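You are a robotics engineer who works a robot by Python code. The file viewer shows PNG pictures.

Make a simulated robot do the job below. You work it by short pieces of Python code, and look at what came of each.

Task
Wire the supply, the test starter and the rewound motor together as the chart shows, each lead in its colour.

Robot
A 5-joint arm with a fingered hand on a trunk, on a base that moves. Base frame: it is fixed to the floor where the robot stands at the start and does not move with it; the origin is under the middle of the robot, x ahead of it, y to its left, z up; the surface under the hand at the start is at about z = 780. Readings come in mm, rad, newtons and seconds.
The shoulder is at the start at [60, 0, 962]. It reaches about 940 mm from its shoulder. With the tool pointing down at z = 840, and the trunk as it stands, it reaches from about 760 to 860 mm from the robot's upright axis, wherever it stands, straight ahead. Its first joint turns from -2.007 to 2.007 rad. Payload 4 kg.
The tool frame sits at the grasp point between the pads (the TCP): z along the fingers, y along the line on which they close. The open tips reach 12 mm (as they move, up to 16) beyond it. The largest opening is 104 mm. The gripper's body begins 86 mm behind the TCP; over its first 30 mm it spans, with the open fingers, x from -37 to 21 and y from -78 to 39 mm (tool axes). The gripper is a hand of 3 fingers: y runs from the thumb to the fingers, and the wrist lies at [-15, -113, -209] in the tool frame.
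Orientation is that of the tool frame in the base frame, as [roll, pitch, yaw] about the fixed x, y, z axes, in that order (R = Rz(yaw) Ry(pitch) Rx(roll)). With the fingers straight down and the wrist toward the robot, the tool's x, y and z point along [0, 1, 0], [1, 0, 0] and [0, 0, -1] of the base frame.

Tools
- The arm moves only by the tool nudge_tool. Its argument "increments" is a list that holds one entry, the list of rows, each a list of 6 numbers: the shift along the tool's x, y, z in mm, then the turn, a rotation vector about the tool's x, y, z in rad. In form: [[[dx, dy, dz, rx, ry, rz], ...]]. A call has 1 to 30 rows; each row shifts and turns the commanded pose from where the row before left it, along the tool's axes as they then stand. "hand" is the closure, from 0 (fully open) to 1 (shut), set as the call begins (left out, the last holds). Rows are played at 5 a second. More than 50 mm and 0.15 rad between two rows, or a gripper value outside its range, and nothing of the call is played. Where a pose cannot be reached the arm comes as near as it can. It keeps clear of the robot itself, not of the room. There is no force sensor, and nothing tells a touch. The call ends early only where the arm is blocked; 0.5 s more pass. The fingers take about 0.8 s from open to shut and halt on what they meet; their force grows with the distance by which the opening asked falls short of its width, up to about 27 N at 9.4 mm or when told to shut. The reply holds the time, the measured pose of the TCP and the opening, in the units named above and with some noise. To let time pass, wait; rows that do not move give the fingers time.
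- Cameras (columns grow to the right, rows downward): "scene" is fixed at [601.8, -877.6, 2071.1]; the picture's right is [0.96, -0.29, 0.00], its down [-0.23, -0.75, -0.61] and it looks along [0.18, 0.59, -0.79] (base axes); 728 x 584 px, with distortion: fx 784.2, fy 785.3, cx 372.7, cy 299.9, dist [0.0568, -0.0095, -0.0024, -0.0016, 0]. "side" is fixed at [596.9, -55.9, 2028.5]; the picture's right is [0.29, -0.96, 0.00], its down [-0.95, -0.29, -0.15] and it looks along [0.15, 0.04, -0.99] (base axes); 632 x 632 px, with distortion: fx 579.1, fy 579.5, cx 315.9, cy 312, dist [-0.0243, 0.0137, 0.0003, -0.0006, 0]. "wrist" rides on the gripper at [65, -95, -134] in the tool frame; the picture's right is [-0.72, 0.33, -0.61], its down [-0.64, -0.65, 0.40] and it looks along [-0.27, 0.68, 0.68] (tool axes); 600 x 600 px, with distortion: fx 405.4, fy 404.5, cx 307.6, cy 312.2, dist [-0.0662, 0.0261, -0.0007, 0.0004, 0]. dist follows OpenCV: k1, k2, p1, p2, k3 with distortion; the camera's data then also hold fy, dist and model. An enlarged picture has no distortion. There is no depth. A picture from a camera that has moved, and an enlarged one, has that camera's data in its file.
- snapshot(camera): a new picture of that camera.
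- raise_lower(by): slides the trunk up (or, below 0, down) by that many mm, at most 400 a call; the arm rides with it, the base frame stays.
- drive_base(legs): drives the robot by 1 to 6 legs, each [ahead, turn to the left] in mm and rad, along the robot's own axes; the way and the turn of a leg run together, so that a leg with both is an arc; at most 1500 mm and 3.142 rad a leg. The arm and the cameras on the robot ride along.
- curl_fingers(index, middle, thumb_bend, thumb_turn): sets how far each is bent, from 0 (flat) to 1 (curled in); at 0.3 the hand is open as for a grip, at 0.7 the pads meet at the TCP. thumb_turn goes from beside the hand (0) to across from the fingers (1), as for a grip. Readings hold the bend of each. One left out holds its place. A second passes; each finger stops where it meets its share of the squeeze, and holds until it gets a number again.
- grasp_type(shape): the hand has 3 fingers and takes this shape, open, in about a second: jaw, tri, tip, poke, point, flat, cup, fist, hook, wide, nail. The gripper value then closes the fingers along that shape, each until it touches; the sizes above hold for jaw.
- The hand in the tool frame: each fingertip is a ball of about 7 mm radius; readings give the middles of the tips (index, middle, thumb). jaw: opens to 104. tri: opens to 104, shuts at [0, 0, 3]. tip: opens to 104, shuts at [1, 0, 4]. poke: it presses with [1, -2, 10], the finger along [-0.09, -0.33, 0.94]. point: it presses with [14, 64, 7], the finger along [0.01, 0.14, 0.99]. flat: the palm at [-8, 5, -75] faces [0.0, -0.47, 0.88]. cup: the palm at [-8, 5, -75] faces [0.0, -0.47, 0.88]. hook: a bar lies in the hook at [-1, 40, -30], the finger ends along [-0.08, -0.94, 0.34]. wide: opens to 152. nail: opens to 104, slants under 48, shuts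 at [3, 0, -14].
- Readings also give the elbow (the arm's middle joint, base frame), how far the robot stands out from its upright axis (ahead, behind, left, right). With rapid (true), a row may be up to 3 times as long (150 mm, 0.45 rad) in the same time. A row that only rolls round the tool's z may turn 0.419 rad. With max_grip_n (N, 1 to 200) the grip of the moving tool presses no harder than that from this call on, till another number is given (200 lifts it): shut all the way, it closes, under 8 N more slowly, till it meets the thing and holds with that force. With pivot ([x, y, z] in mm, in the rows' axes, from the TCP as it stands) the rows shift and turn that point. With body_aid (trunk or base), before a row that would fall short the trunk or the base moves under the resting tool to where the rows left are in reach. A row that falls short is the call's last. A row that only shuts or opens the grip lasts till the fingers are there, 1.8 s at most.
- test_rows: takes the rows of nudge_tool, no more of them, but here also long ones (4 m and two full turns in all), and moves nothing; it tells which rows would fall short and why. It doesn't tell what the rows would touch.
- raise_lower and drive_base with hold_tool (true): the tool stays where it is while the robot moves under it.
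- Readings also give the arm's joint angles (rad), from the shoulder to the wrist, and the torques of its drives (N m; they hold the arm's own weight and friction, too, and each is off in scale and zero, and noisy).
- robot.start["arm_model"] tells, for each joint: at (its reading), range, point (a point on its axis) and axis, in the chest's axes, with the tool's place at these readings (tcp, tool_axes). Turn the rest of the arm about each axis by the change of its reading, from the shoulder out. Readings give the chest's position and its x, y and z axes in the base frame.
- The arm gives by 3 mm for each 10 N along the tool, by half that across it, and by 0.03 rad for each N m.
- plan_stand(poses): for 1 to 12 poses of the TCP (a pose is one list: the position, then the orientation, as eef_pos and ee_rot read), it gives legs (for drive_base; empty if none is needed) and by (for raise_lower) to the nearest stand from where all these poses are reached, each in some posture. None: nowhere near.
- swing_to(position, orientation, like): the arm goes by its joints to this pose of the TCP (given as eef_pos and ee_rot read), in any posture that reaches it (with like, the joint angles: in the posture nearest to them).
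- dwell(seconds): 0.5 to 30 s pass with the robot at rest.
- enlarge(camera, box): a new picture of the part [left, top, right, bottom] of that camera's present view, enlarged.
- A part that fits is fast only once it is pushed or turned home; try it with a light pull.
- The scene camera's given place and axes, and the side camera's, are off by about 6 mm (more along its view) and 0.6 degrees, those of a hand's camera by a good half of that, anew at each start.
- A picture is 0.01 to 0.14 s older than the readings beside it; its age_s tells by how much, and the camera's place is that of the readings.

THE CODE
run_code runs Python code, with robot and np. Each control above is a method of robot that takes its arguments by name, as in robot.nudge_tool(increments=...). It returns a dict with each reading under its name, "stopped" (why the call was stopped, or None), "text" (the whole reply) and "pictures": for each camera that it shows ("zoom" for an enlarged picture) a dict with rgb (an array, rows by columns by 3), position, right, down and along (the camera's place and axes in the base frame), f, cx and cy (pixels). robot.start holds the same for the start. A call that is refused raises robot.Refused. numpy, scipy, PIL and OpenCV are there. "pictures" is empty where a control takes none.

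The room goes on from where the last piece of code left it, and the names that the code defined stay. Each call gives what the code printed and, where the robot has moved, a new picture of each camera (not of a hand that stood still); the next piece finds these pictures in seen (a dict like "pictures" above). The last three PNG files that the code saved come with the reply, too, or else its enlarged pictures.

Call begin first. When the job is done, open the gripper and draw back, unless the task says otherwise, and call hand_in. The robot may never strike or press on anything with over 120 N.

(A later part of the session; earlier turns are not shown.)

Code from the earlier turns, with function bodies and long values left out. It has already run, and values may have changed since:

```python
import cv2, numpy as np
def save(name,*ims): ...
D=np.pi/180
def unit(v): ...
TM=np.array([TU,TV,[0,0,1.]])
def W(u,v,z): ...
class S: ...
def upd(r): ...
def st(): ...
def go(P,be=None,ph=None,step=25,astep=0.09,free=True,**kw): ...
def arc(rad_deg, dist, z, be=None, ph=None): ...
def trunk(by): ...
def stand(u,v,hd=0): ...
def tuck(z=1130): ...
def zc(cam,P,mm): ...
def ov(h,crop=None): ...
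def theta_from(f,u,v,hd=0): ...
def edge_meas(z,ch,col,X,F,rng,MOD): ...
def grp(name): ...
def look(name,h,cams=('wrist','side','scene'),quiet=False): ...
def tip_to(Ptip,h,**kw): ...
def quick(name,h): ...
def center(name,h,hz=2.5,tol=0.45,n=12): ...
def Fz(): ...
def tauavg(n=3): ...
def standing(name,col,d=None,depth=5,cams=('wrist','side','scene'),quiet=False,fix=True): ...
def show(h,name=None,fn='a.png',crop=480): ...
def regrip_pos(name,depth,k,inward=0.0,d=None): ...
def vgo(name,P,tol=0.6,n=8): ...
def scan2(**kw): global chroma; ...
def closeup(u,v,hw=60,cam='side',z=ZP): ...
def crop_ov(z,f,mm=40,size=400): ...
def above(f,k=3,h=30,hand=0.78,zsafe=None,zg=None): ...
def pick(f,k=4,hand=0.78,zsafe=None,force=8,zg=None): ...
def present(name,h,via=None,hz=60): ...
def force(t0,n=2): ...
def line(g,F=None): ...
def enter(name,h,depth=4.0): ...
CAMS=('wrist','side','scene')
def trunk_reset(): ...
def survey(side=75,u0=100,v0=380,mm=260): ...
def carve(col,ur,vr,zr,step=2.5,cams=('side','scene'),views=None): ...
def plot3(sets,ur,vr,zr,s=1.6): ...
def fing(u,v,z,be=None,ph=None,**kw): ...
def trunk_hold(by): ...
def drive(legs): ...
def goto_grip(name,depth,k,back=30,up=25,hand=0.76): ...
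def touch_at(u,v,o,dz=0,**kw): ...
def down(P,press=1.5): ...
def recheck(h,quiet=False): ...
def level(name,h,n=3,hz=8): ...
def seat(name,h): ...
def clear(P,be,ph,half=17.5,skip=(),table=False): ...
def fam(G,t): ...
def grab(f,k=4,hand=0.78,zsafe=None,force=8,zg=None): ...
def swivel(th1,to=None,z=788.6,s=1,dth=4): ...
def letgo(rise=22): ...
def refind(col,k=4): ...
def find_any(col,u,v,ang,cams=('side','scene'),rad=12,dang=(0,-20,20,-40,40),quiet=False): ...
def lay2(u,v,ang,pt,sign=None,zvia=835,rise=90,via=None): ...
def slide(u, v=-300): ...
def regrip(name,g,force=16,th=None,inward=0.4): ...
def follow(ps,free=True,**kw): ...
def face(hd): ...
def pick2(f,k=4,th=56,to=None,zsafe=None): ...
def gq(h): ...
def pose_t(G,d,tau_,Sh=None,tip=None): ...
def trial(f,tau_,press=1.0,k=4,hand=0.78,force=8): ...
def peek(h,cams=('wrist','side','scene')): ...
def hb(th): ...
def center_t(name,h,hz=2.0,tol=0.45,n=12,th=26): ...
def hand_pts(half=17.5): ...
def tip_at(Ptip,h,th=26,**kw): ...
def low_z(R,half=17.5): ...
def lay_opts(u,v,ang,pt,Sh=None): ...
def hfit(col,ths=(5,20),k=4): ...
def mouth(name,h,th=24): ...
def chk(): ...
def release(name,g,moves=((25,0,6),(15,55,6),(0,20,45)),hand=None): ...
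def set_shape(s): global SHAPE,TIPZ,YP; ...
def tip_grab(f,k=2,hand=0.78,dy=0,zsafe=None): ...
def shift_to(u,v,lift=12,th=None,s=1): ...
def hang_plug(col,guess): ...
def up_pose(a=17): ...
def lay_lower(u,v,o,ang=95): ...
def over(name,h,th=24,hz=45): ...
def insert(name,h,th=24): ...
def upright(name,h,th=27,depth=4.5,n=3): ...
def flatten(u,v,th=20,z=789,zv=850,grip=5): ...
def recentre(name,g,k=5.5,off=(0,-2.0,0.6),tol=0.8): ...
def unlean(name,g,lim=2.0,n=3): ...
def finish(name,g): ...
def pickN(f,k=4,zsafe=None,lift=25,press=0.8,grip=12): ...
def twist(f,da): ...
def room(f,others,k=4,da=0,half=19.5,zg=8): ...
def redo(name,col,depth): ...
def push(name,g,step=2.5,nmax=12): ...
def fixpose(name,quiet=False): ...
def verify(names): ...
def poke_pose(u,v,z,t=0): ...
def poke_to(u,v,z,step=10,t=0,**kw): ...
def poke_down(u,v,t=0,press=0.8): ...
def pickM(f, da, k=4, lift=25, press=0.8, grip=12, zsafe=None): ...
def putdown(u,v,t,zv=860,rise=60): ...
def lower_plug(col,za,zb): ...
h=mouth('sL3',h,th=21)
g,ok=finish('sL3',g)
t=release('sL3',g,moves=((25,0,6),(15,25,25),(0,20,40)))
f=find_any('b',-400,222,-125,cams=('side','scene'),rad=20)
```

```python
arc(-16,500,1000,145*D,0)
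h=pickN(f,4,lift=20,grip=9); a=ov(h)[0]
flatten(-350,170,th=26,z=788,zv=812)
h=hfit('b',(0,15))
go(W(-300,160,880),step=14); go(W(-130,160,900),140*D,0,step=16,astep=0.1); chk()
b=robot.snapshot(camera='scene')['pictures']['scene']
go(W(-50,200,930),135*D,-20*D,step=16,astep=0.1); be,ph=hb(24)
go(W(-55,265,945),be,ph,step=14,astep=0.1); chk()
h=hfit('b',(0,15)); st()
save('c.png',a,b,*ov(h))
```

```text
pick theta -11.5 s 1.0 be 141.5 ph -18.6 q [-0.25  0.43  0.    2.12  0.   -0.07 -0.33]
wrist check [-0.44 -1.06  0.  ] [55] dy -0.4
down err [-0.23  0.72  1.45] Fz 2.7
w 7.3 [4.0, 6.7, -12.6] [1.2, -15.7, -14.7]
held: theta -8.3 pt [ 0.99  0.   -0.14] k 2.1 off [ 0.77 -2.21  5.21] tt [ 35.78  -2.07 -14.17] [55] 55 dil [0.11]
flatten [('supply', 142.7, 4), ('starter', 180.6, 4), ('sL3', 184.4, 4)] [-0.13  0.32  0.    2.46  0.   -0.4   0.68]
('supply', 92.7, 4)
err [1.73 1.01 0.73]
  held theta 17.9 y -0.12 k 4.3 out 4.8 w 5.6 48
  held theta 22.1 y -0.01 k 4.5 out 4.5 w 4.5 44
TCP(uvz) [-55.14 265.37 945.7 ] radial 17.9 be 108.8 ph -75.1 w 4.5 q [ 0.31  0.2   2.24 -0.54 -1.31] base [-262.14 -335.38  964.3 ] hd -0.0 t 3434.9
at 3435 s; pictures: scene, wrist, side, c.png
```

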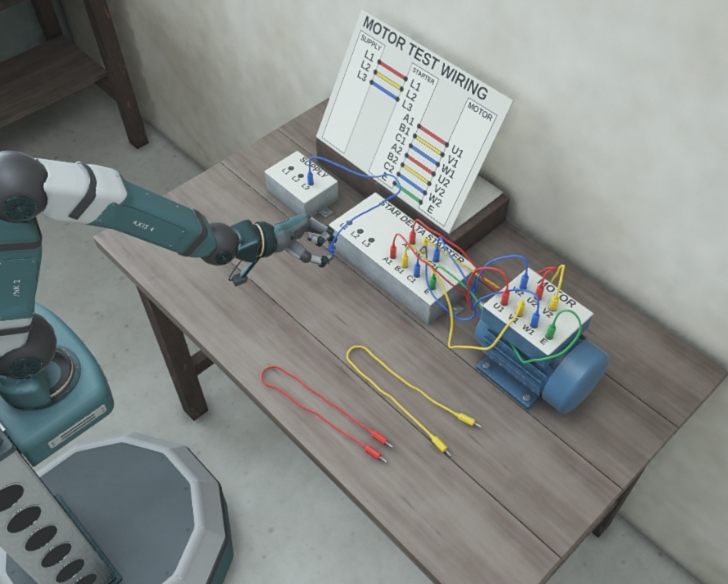

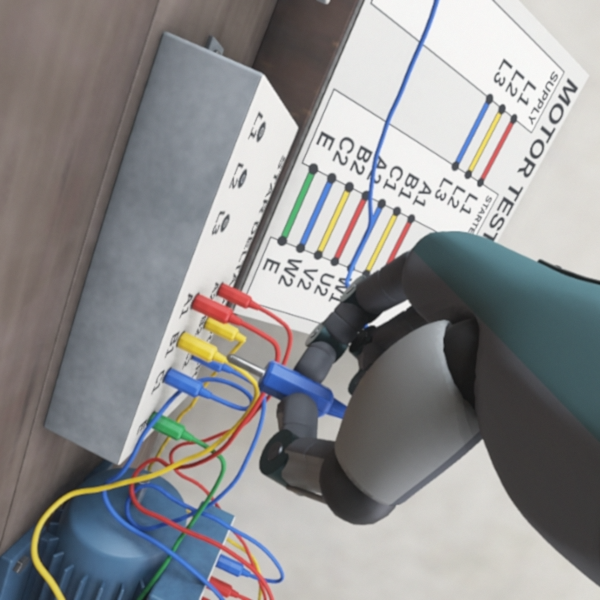

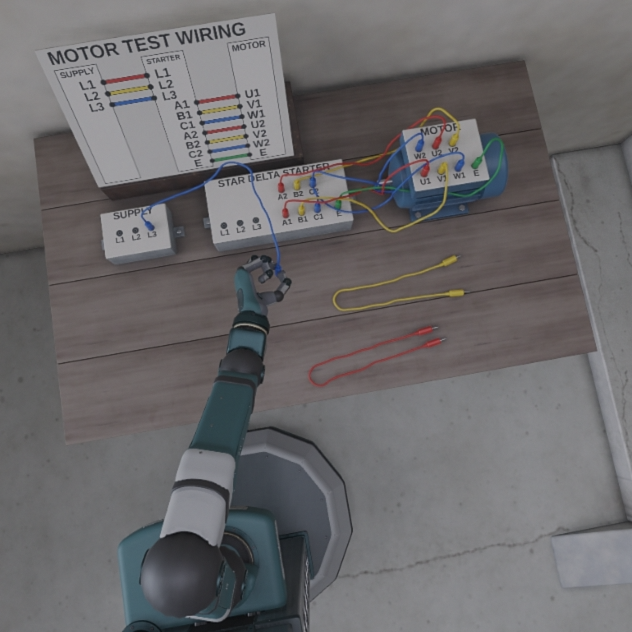

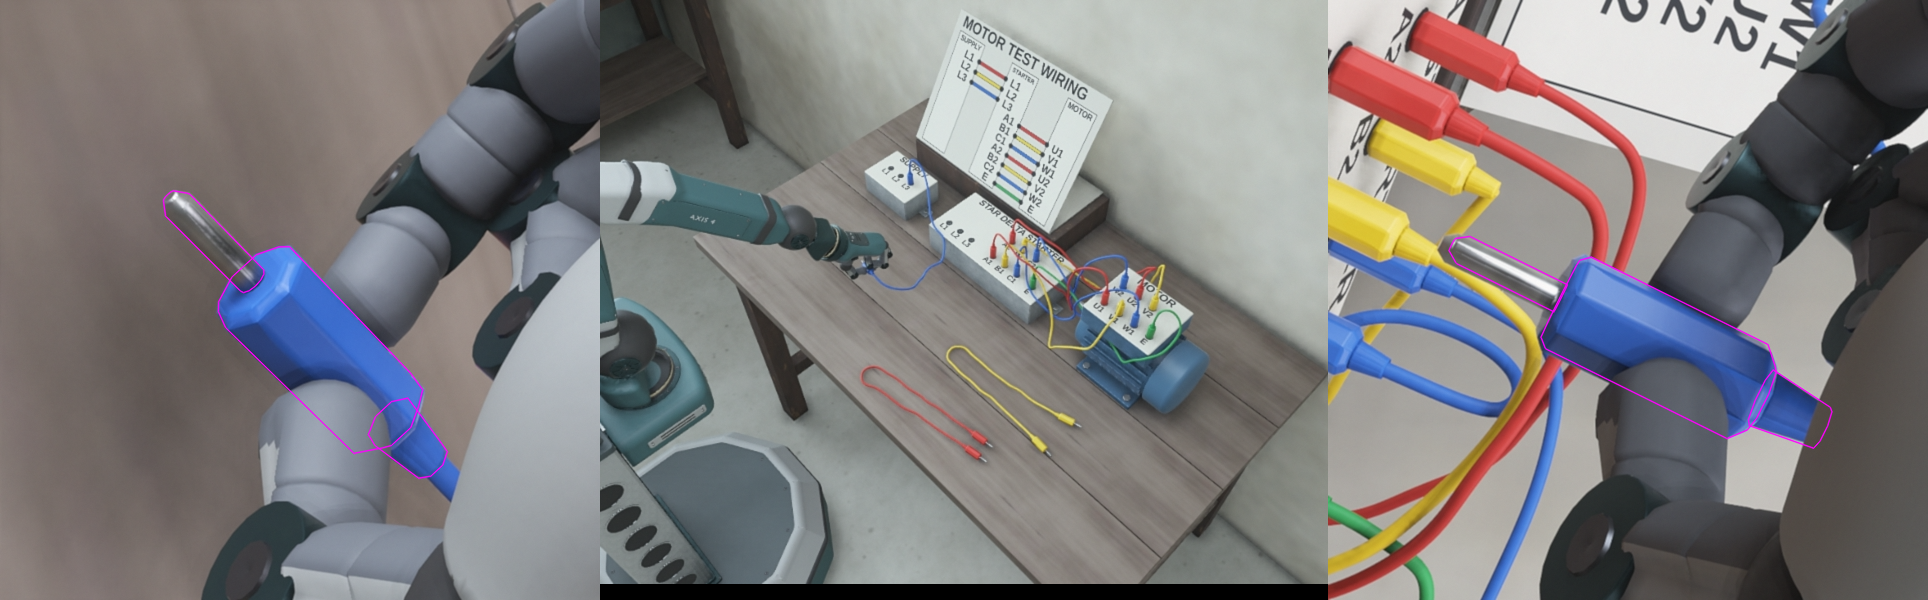

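```python
go(W(-80,340,940),step=12)
h=over('L3',h,th=25,hz=35)
```

```text
held theta 20.2 y -0.02 k 4.6 out 4.7 w 4.5 50
fixpose ['L1', 'L2', 'L3'] d [-0.81 -0.01  0.73] [-0.07 -0.03  0.02] rms 0.05
held: theta 13.9 pt [ 0.97 -0.07  0.24] k 4.1 off [-0.62 -4.18  1.34] tt [35.67 -6.54 -4.84] [61, 35, 33] 118 dil [-0.17 -0.01 -0.14]
L3 tip-socket [-3.76 -6.19 14.03] tilt [-6.48 -9.75] w 5.2 P-Pc [-0.62  0.72  0.59]
heading 52 [('starter', 25.6, 2), ('A1', 39.4, 3), ('B1', 70.4, 3)]
at 3440 s; pictures: scene, wrist, side, a.png
```

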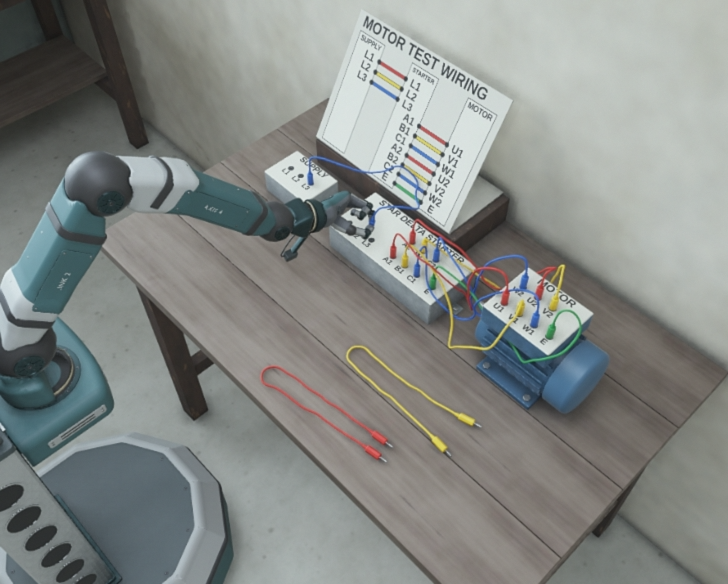

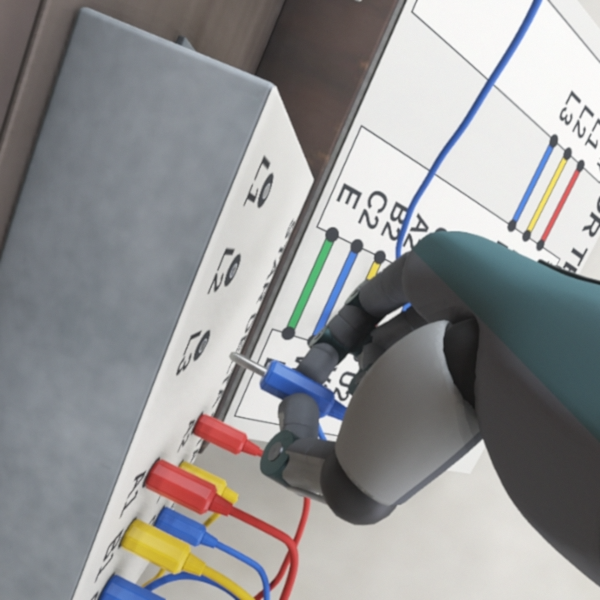

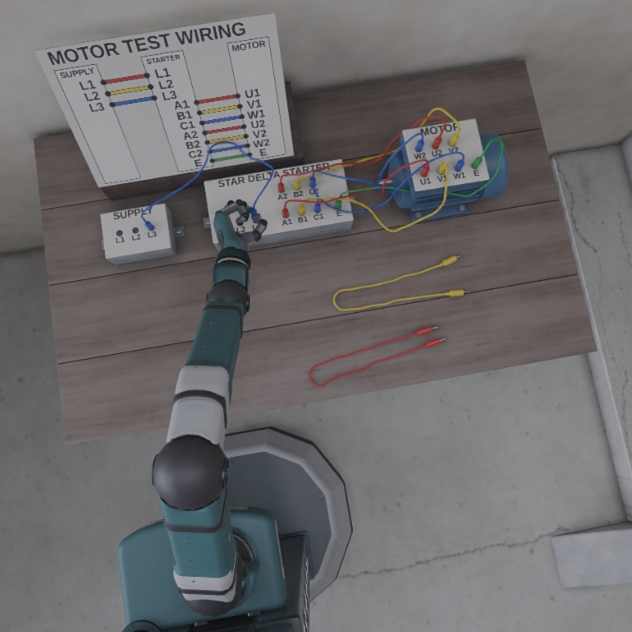

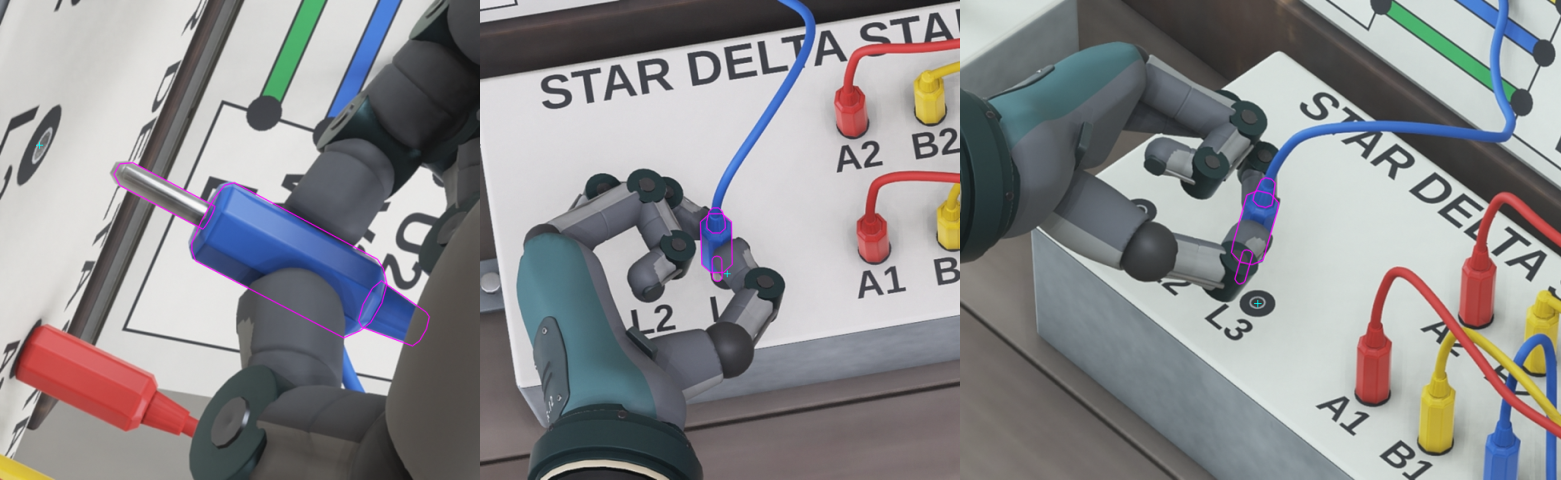

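```python
g,ok=insert('L3',h,th=25)
```

```text
L3 tip-socket [-0.72 -0.14  4.7 ] tilt [ -6.2  -10.25] w 5.2 P-Pc [-0.79  0.18 -0.34]
  e [-0.1   0.59  3.59]
  e [-0.14 -0.61  1.43]
  e [-0.06 -0.12  1.1 ]
L3 tip-socket [ 1.25 -7.02  0.35] tilt [ -2.34 -23.07] w 3.3 P-Pc [-0.24  0.88  0.44]
F [-0.29  1.25  2.31]
Traceback (most recent call last):
  File "code250", line 1, in <module>
    g,ok=insert('L3',h,th=25)
         ~~~~~~^^^^^^^^^^^^^^
  File "code165", line 2, in insert
    h=mouth(name,h,th); tl=np.hypot(*h['tilt']); g=upright(name,h,n=1 if tl<7 else 2 if tl<15 else 3); g,ok=finish(name,g); print('seated' if ok else 'NOT seated'); show(g,name); return g,ok
  File "code146", line 4, in mouth
    if h2['e'][2]>-0.9 or np.hypot(*h2['e'][:2])>2.2: raise Exception('pin not in the mouth')
                                                      ^^^^^^^^^^^^^^^^^^^^^^^^^^^^^^^^^^^^^^^
Exception: pin not in the mouth
at 3449 s; pictures: scene, wrist, side, 5237_zoom.png, 5238_zoom.png, 5239_zoom.png
```

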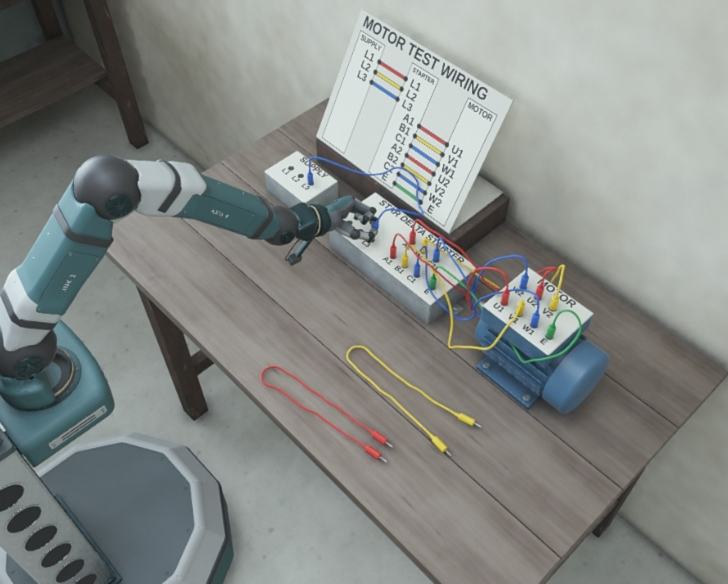

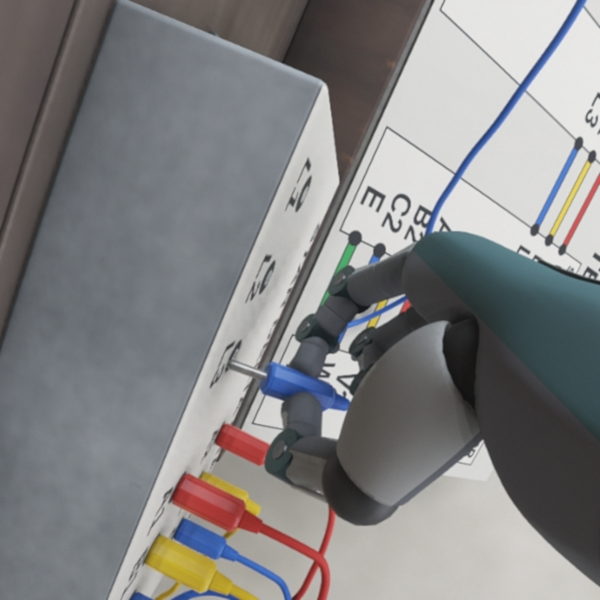

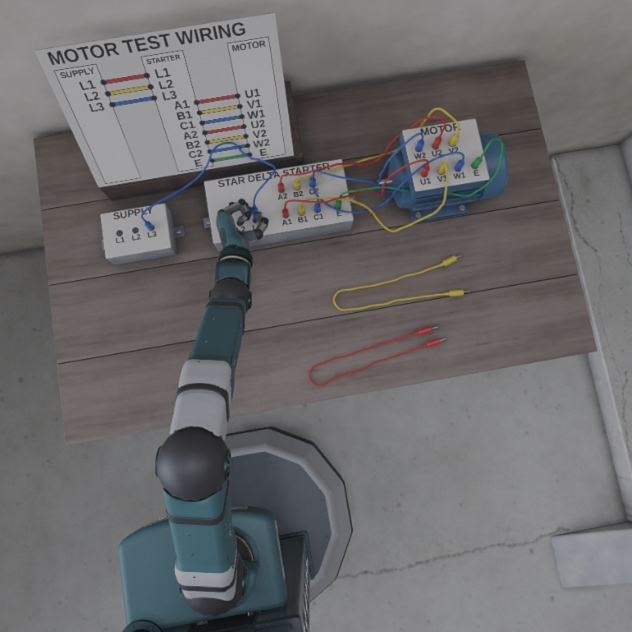

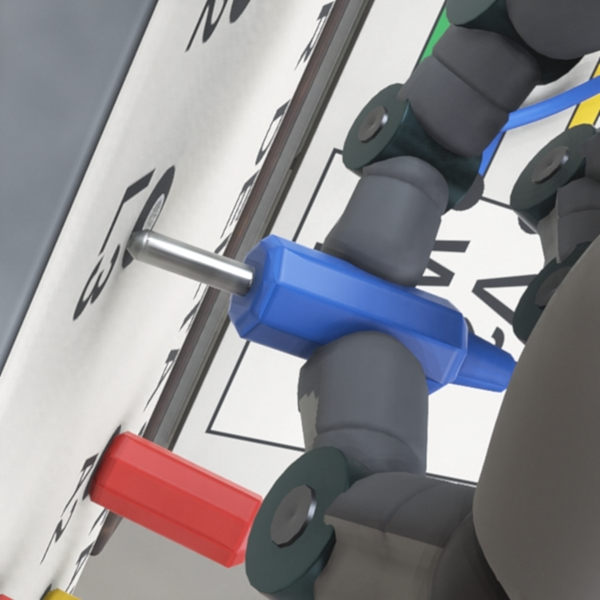

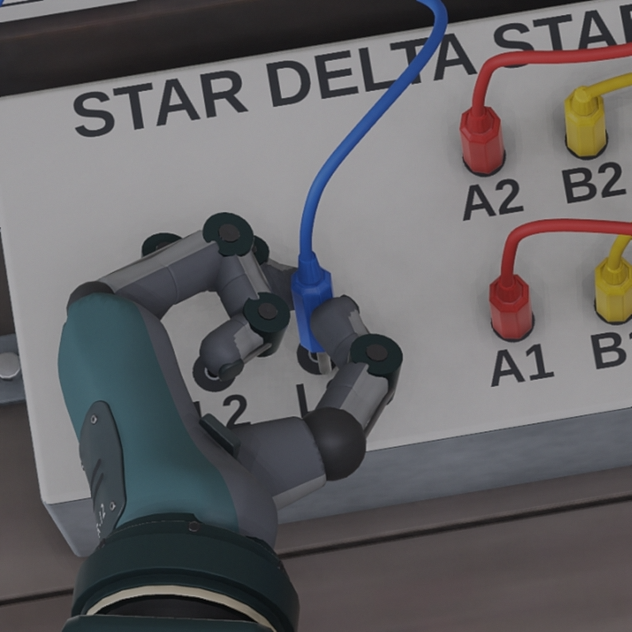

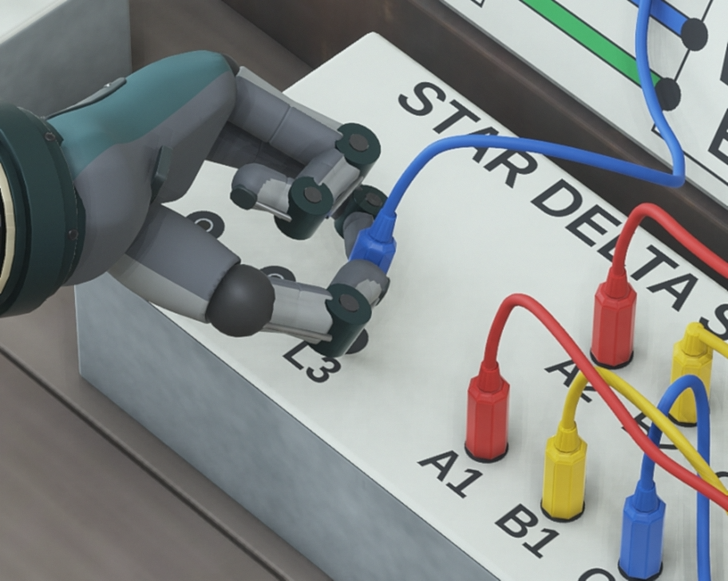

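```python
trunk(8); print(S.r['fingertips'])
h['pt']=S.R.T@unit((np.array([-2.3*D,-23*D,-0.92]))@TM)
h=look('L3',h,cams=CAMS); h=look('L3',h,cams=CAMS); show(h,'L3',fn='b.png')
```

```text
[[3.9, 7.3, -12.9], [-8.9, -3.8, -59.3], [5.1, -13.1, -15.0]]
fixpose ['L1', 'L2', 'L3'] d [-0.99  0.85 -0.73] [ 0.01 -0.01 -0.02] rms 0.03
held: theta 11.5 pt [0.98 0.05 0.2 ] k 4.6 off [-0.07 -4.46  1.5 ] tt [37.07 -2.62 -6.02] [65, 35, 29] 123 dil [-0.21 -0.23 -0.22]
L3 tip-socket [-3.84  2.29  5.57] tilt [-12.17  -6.09] w 5.0 P-Pc [-0.43  0.48 -0.28]
fixpose ['L1', 'L2', 'L3'] d [-1.07  0.88 -0.76] [ 0.01 -0.01 -0.02] rms 0.03
held: theta 11.6 pt [0.98 0.05 0.2 ] k 4.6 off [-0.08 -4.43  1.54] tt [37.04 -2.55 -5.89] [64, 35, 30] 124 dil [-0.2  -0.23 -0.2 ]
L3 tip-socket [-3.77  2.4   5.52] tilt [-12.11  -5.95] w 5.0 P-Pc [-0.42  0.46 -0.3 ]
at 3450 s; pictures: scene, wrist, side, b.png
```

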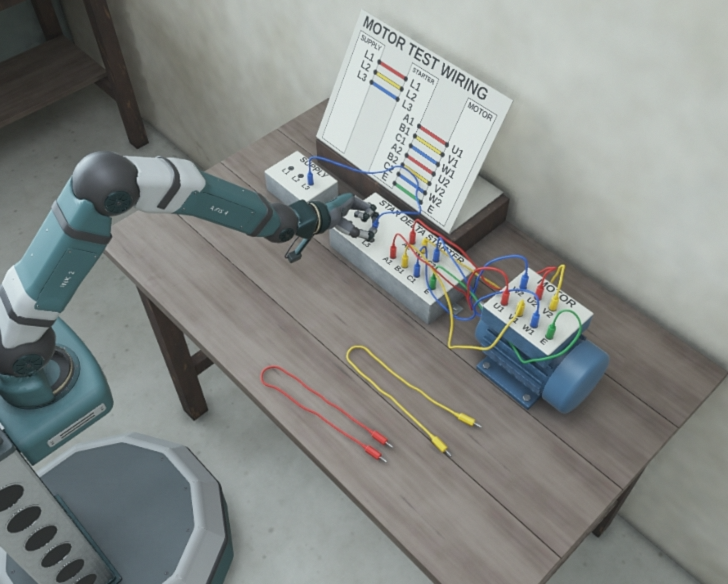

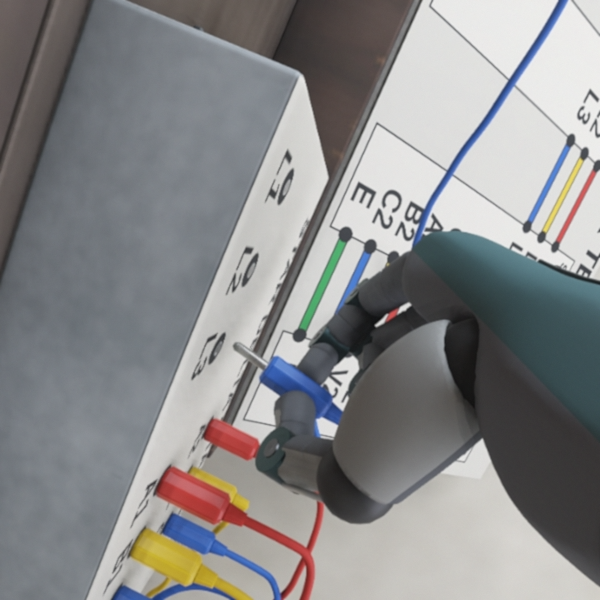

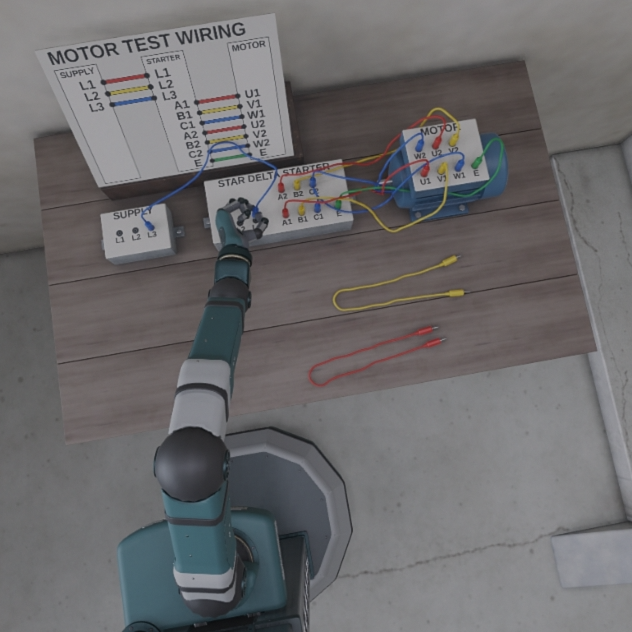

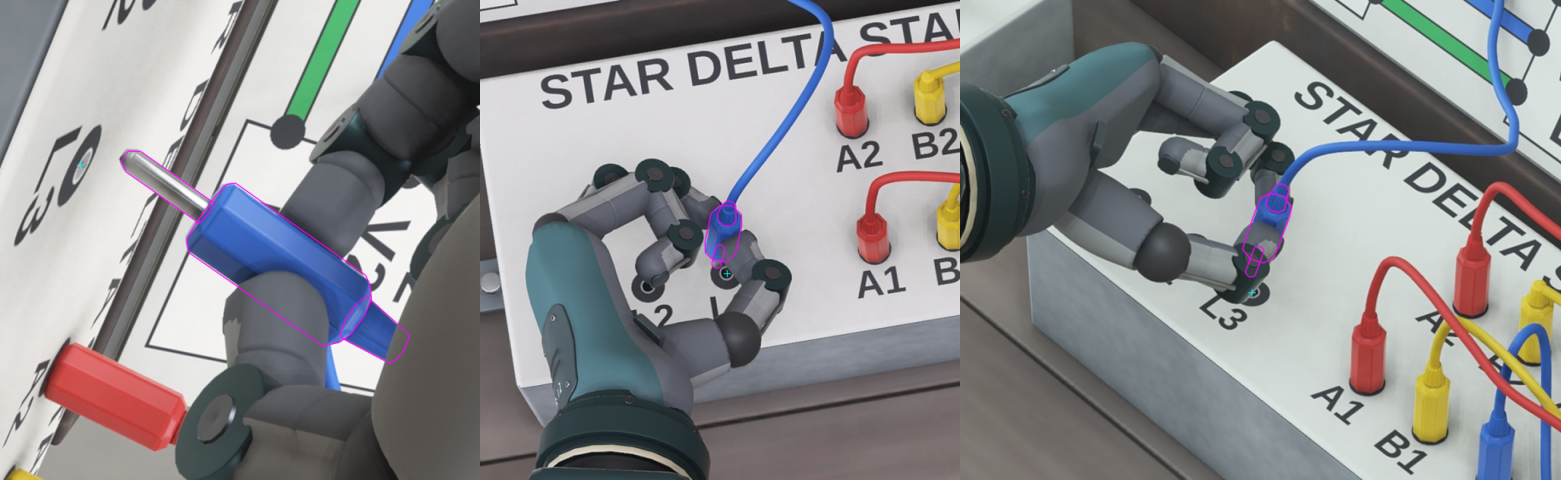

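```python
def mouth(name,h,th=24):
    for i in range(3):
        e,h=center_t(name,h,hz=3.0,th=th); h=look(name,h,cams=CAMS,quiet=True); e=h['e']
        if np.hypot(*e[:2])<0.9 and e[2]>0.5: break
    else: raise Exception('cannot centre')
    t0=tauavg(2); trunk(-(e[2]+2.0)); F=force(t0)
    h2=look(name,h,cams=CAMS,quiet=True); print('F',F)
    if h2['e'][2]>-0.9 or np.hypot(*h2['e'][:2])>2.2: raise Exception('pin not in the mouth')
    return h2
g,ok=insert('L3',h,th=25)
```

```text
L3 tip-socket [ 1.   -1.9   6.36] tilt [-9.46 -9.36] w 5.2 P-Pc [-0.6   0.24 -0.6 ]
  e [-0.11  0.56  3.43]
  e [ 0.55 -0.15  2.77]
  e [-0.23 -0.59  3.44]
  e [-0.95  0.25  3.31]
  e [-0.26 -0.31  3.13]
L3 tip-socket [ 1.81 -2.72  3.35] tilt [ -6.4  -12.58] w 6.0 P-Pc [-0.59  0.25 -0.36]
L3 tip-socket [0.79 0.81 5.95] tilt [ -6.43 -12.35] w 6.0 P-Pc [ 0.62  0.62 -0.09]
  e [0.87 0.82 3.78]
  e [-0.65 -0.52  2.62]
  e [-0.39  0.12  2.79]
L3 tip-socket [-0.26  0.56  2.39] tilt [ -6.63 -12.33] w 4.9 P-Pc [-0.03  0.76 -0.7 ]
L3 tip-socket [-0.57 -0.16 -1.56] tilt [ -7.07 -13.52] w 4.9 P-Pc [-0.08  0.76 -0.42]
F [ 0.32  1.03 -0.47]
  depth 2.6 tilt [ -2.2 -10.2] k 3.8 off [-0.8 -3.5  1.4] [68, 34, 33] 129 w 3.3 F [0.  0.3 3.1] give -1.0
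  depth 4.5 tilt [-0.7 -5.1] k 4.5 off [-0.8 -3.6  1.3] [62, 31, 36] 123 w 3.2 F [0.8 2.8 2.6] give -0.9
  depth 5.2 tilt [-0.8 -1. ] k 4.3 off [-0.6 -3.6  1.3] [66, 28, 33] 117 w 3.0 F [0.7 3.4 3.2] give -1.1
  depth 5.3 tilt [-1.4 -0. ] k 4.1 off [-0.5 -3.9  1.2] [64, 27, 33] 116 w 3.1 F None give -1.3
  depth 7.5 tilt [-1.4 -0.2] k 4.1 off [-0.5 -3.9  1.1] [65, 27, 34] 118 w 3.1 F [ 0.3  0.2 -0.9] give -1.0
  depth 9.4 tilt [-0.1 -0.1] k 3.6 off [-0.6 -3.7  1.3] [61, 26, 33] 107 w 3.1 F [-0.5  1.1 -0.2] give -1.0
  depth 10.2 tilt [-0.6 -1. ] k 3.2 off [-0.6 -3.7  1.2] [57, 26, 36] 108 w 3.4 F [-1.4  1.1  1.6] give 0.2
  depth 11.2 tilt [ 0.5 -1.2] k 2.8 off [-0.7 -3.5  1.3] [59, 26, 36] 109 w 3.5 F [-1.4  1.1  4.2] give 1.2
  depth 11.8 tilt [ 1.1 -1.9] k 3.1 off [-0.5 -3.1  0.7] [57, 25, 34] 109 w 3.2 F [-1.   1.8  7.1] give 3.4
  depth 15.7 tilt [0.6 0.1] k 2.7 off [-0.4 -3.4  0.7] [54, 25, 27] 101 w 2.9 F [0.7 2.2 4.8] give 1.7
  depth 15.9 tilt [ 0.3 -0.3] k 1.9 off [-0.4 -3.7  0.7] [53, 25, 31] 101 w 3.6 F [ 2.3 -0.3  8.6] give 3.2
seated
at 3495 s; pictures: scene, wrist, side, a.png
```

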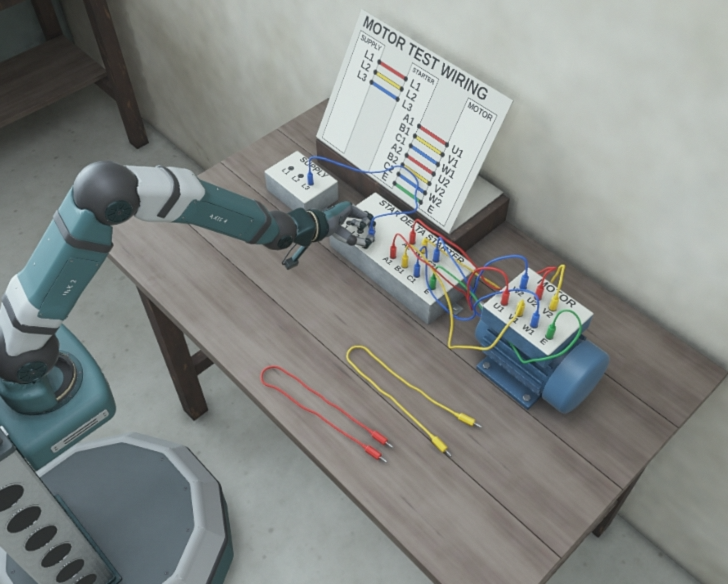

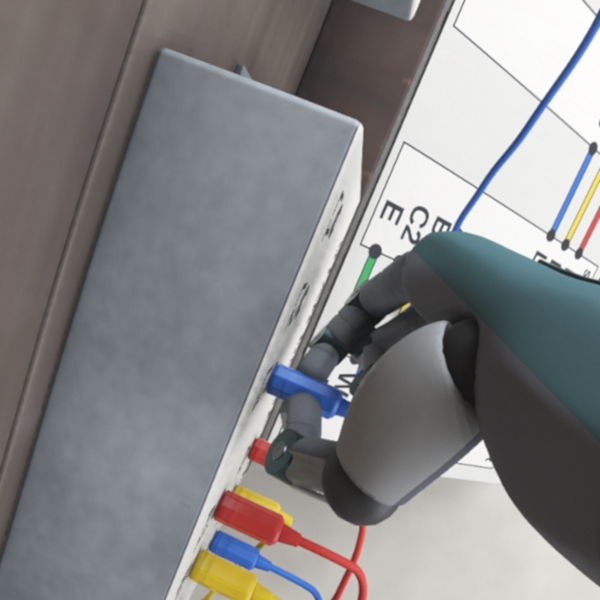

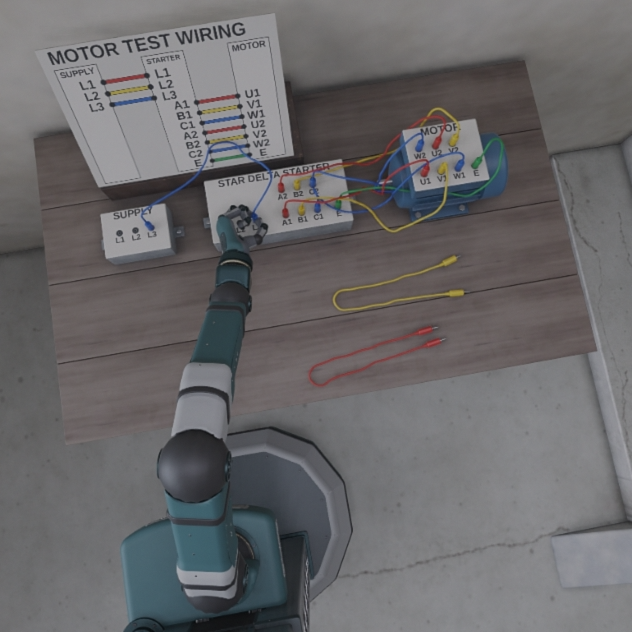

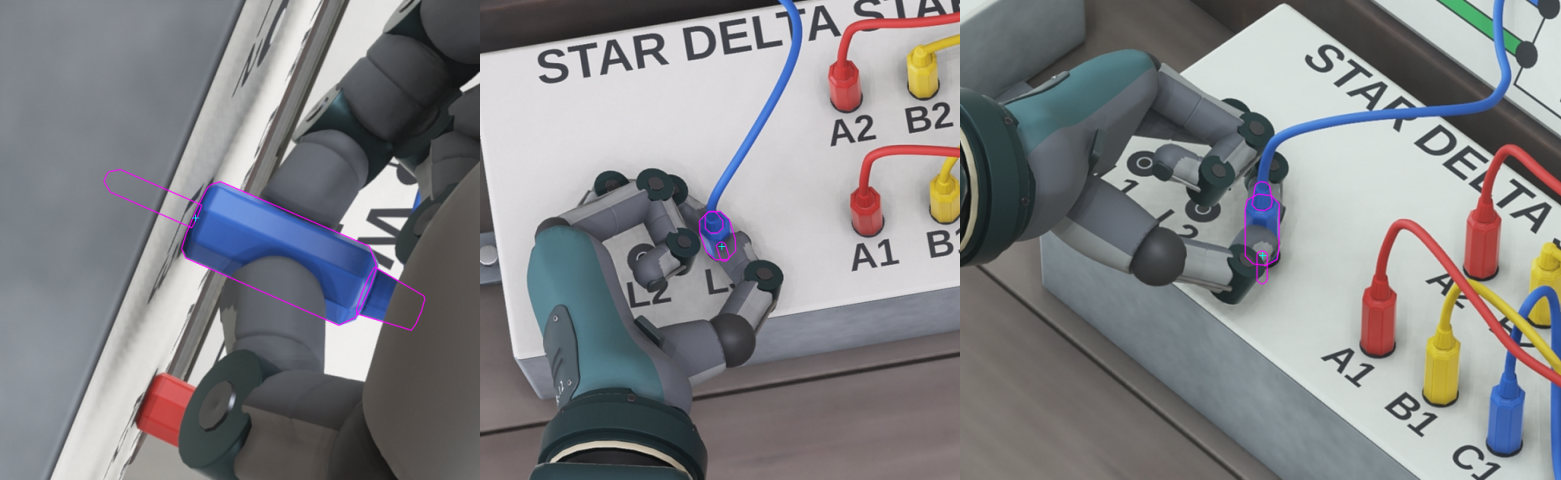

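```python
t=release('L3',g,moves=((25,0,6),(15,25,25),(0,20,40))); trunk_reset(); show(t,'L3',fn='c.png')
go(S.Pc+[0,0,80],step=25); tuck(); stand(50,-420,0); arc(-30,480,1130,135*D,0)
fy1=find_any('y',309,250,74); fy2=find_any('y',309,177,94); fr1=find_any('r',222,108,76,rad=20); fr2=find_any('r',240,83,76,rad=20)
print(room(fy2,[fy1,fr1,fr2]))
save('b.png',closeup(160,170,230))
```

```text
pull test: depth 15.9 give -0.5
L3 final depth 15.8 [-0.84 -0.52] [84, 42, 63]
TCP(uvz) [  51.37  125.95 1132.  ] radial 2.0 be 135.0 ph -0.2 w 24.2 q [ 0.03 -0.1   1.71  0.74 -0.01] base [  48.17 -436.37  960.9 ] hd 0.3 t 3519.6
y C [308.57 250.18 786.5 ] ang 74.2 [81, 80] 157 med 0.08
y C [308.63 176.98 786.5 ] ang 94.1 [80, 78] 156 med 0.06
r C [223.98 107.18 786.5 ] ang 82.7 [84, 77] 158 med 0.07
r C [237.01  78.42 786.5 ] ang 81.0 [84, 77] 158 med 0.10
('theta 16 s -1', [(np.float64(12.4), 4), (np.float64(50.1), 6), (np.float64(57.6), 6)], 'table 1.3', True)
at 3522 s; pictures: scene, wrist, side, c.png, b.png
```

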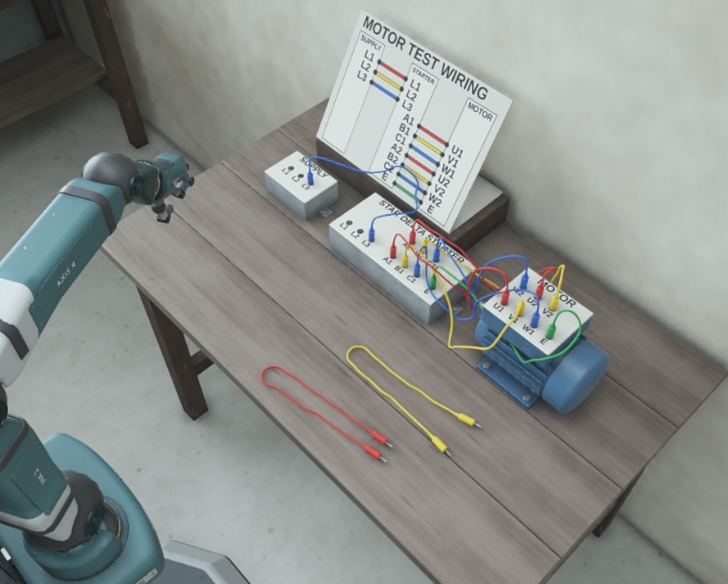

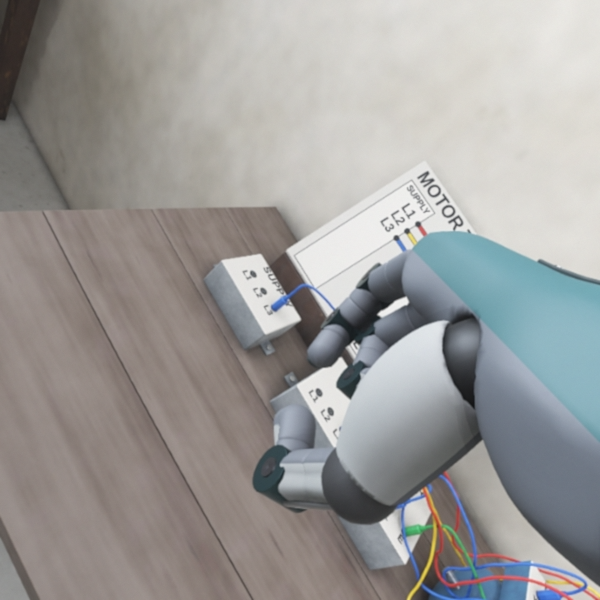

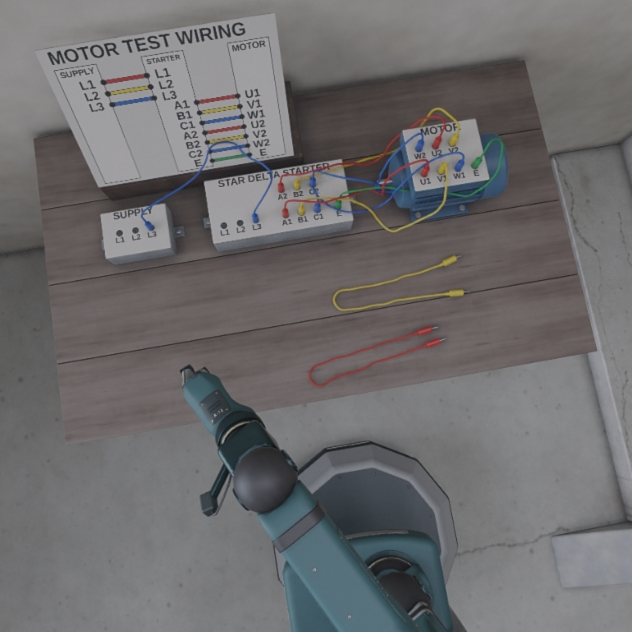

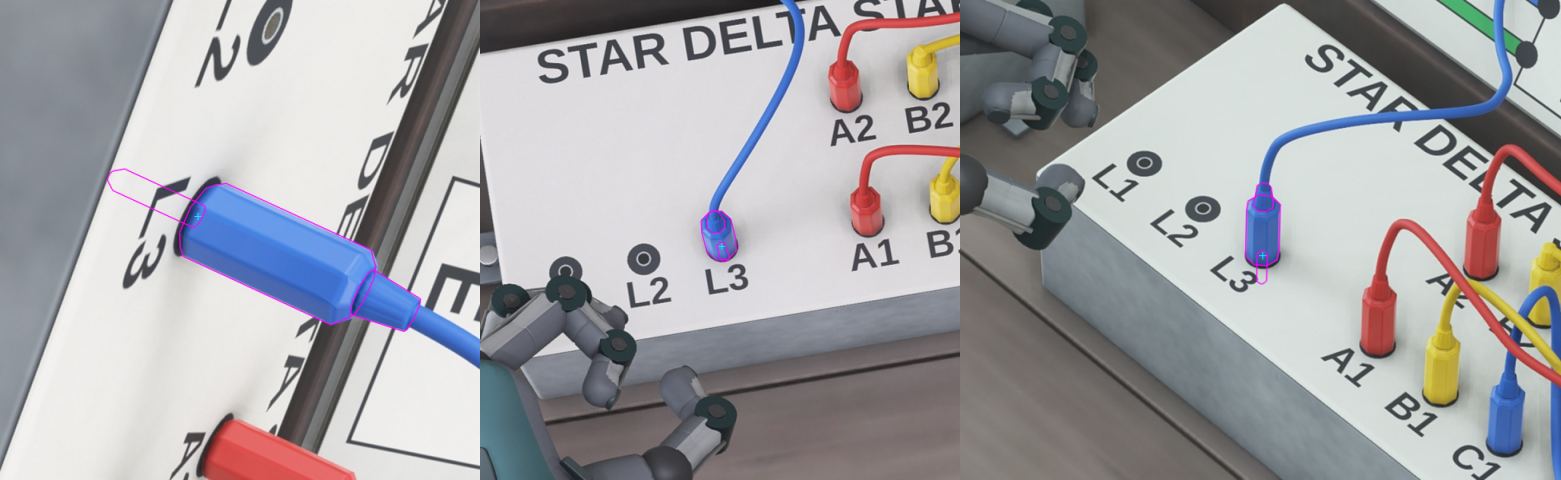

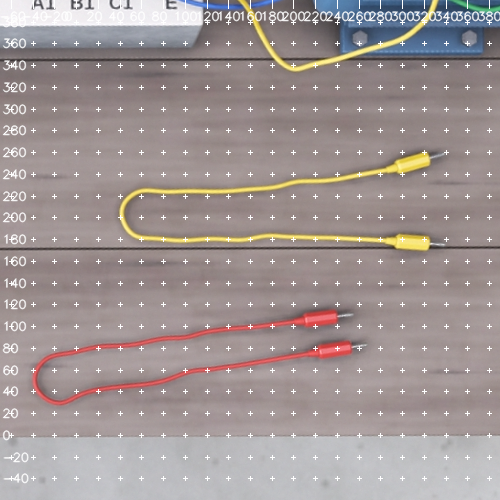

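```python
arc(25,560,980,145*D,0)
h=pickN(fy2,2,lift=25); a=ov(h)[0]
be,ph=hb(5)
go(W(290,180,900),step=14); chk()
go(W(250,190,1040),be,ph,step=16,astep=0.1); chk()
go(W(220,205,1210),step=16); chk(); b=robot.snapshot(camera='scene')['pictures']['scene']
for i in range(4): trunk(50)
upd(robot.dwell(seconds=1.5)); chk()
go(W(40,205,1410),step=12); go(W(-200,205,1405),step=14); go(W(-430,205,1400),step=14); chk(); upd(robot.dwell(seconds=2.5)); st()
c=S.Pc-[0,0,555]; za=zc('scene',c,90); zb=zc('side',c,90); save('c.png',a,b); save('d.png',za,zb); o=lower_plug('y',za,zb)
```

```text
big err [0.27 2.56 3.8 ]
pick theta 16.5 s -1.0 be 140.0 ph -26.3 q [ 0.44  0.61  0.    1.8   0.    0.04 -0.46]
wrist check [-0.23 -0.62  0.  ] [61] dy -1.2
down err [0.26 0.82 0.84] Fz -0.1
w 8.3 [3.2, 9.7, -14.2] [3.4, -14.5, -15.1]
held: theta 14.1 pt [-0.97 -0.02  0.24] k 2.3 off [ 0.67 -2.11  2.53] tt [-29.3   -2.72  -3.98] [58] 58 dil [0.04]
TCP(uvz) [-430.23  204.85 1400.4 ] radial -42.1 be 93.9 ph -87.0 w 7.4 q [-0.74  0.38  1.36 -0.11 -1.52] base [  47.18 -435.43 1158.3 ] hd 0.3 t 3568.6
lower plug [-404.24  176.78  847.59] [0.5606897163411727, 0.5606897163412389] [array([341., 369.]), array([403., 389.])]
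at 3569 s; pictures: scene, wrist, side, c.png, d.png
```

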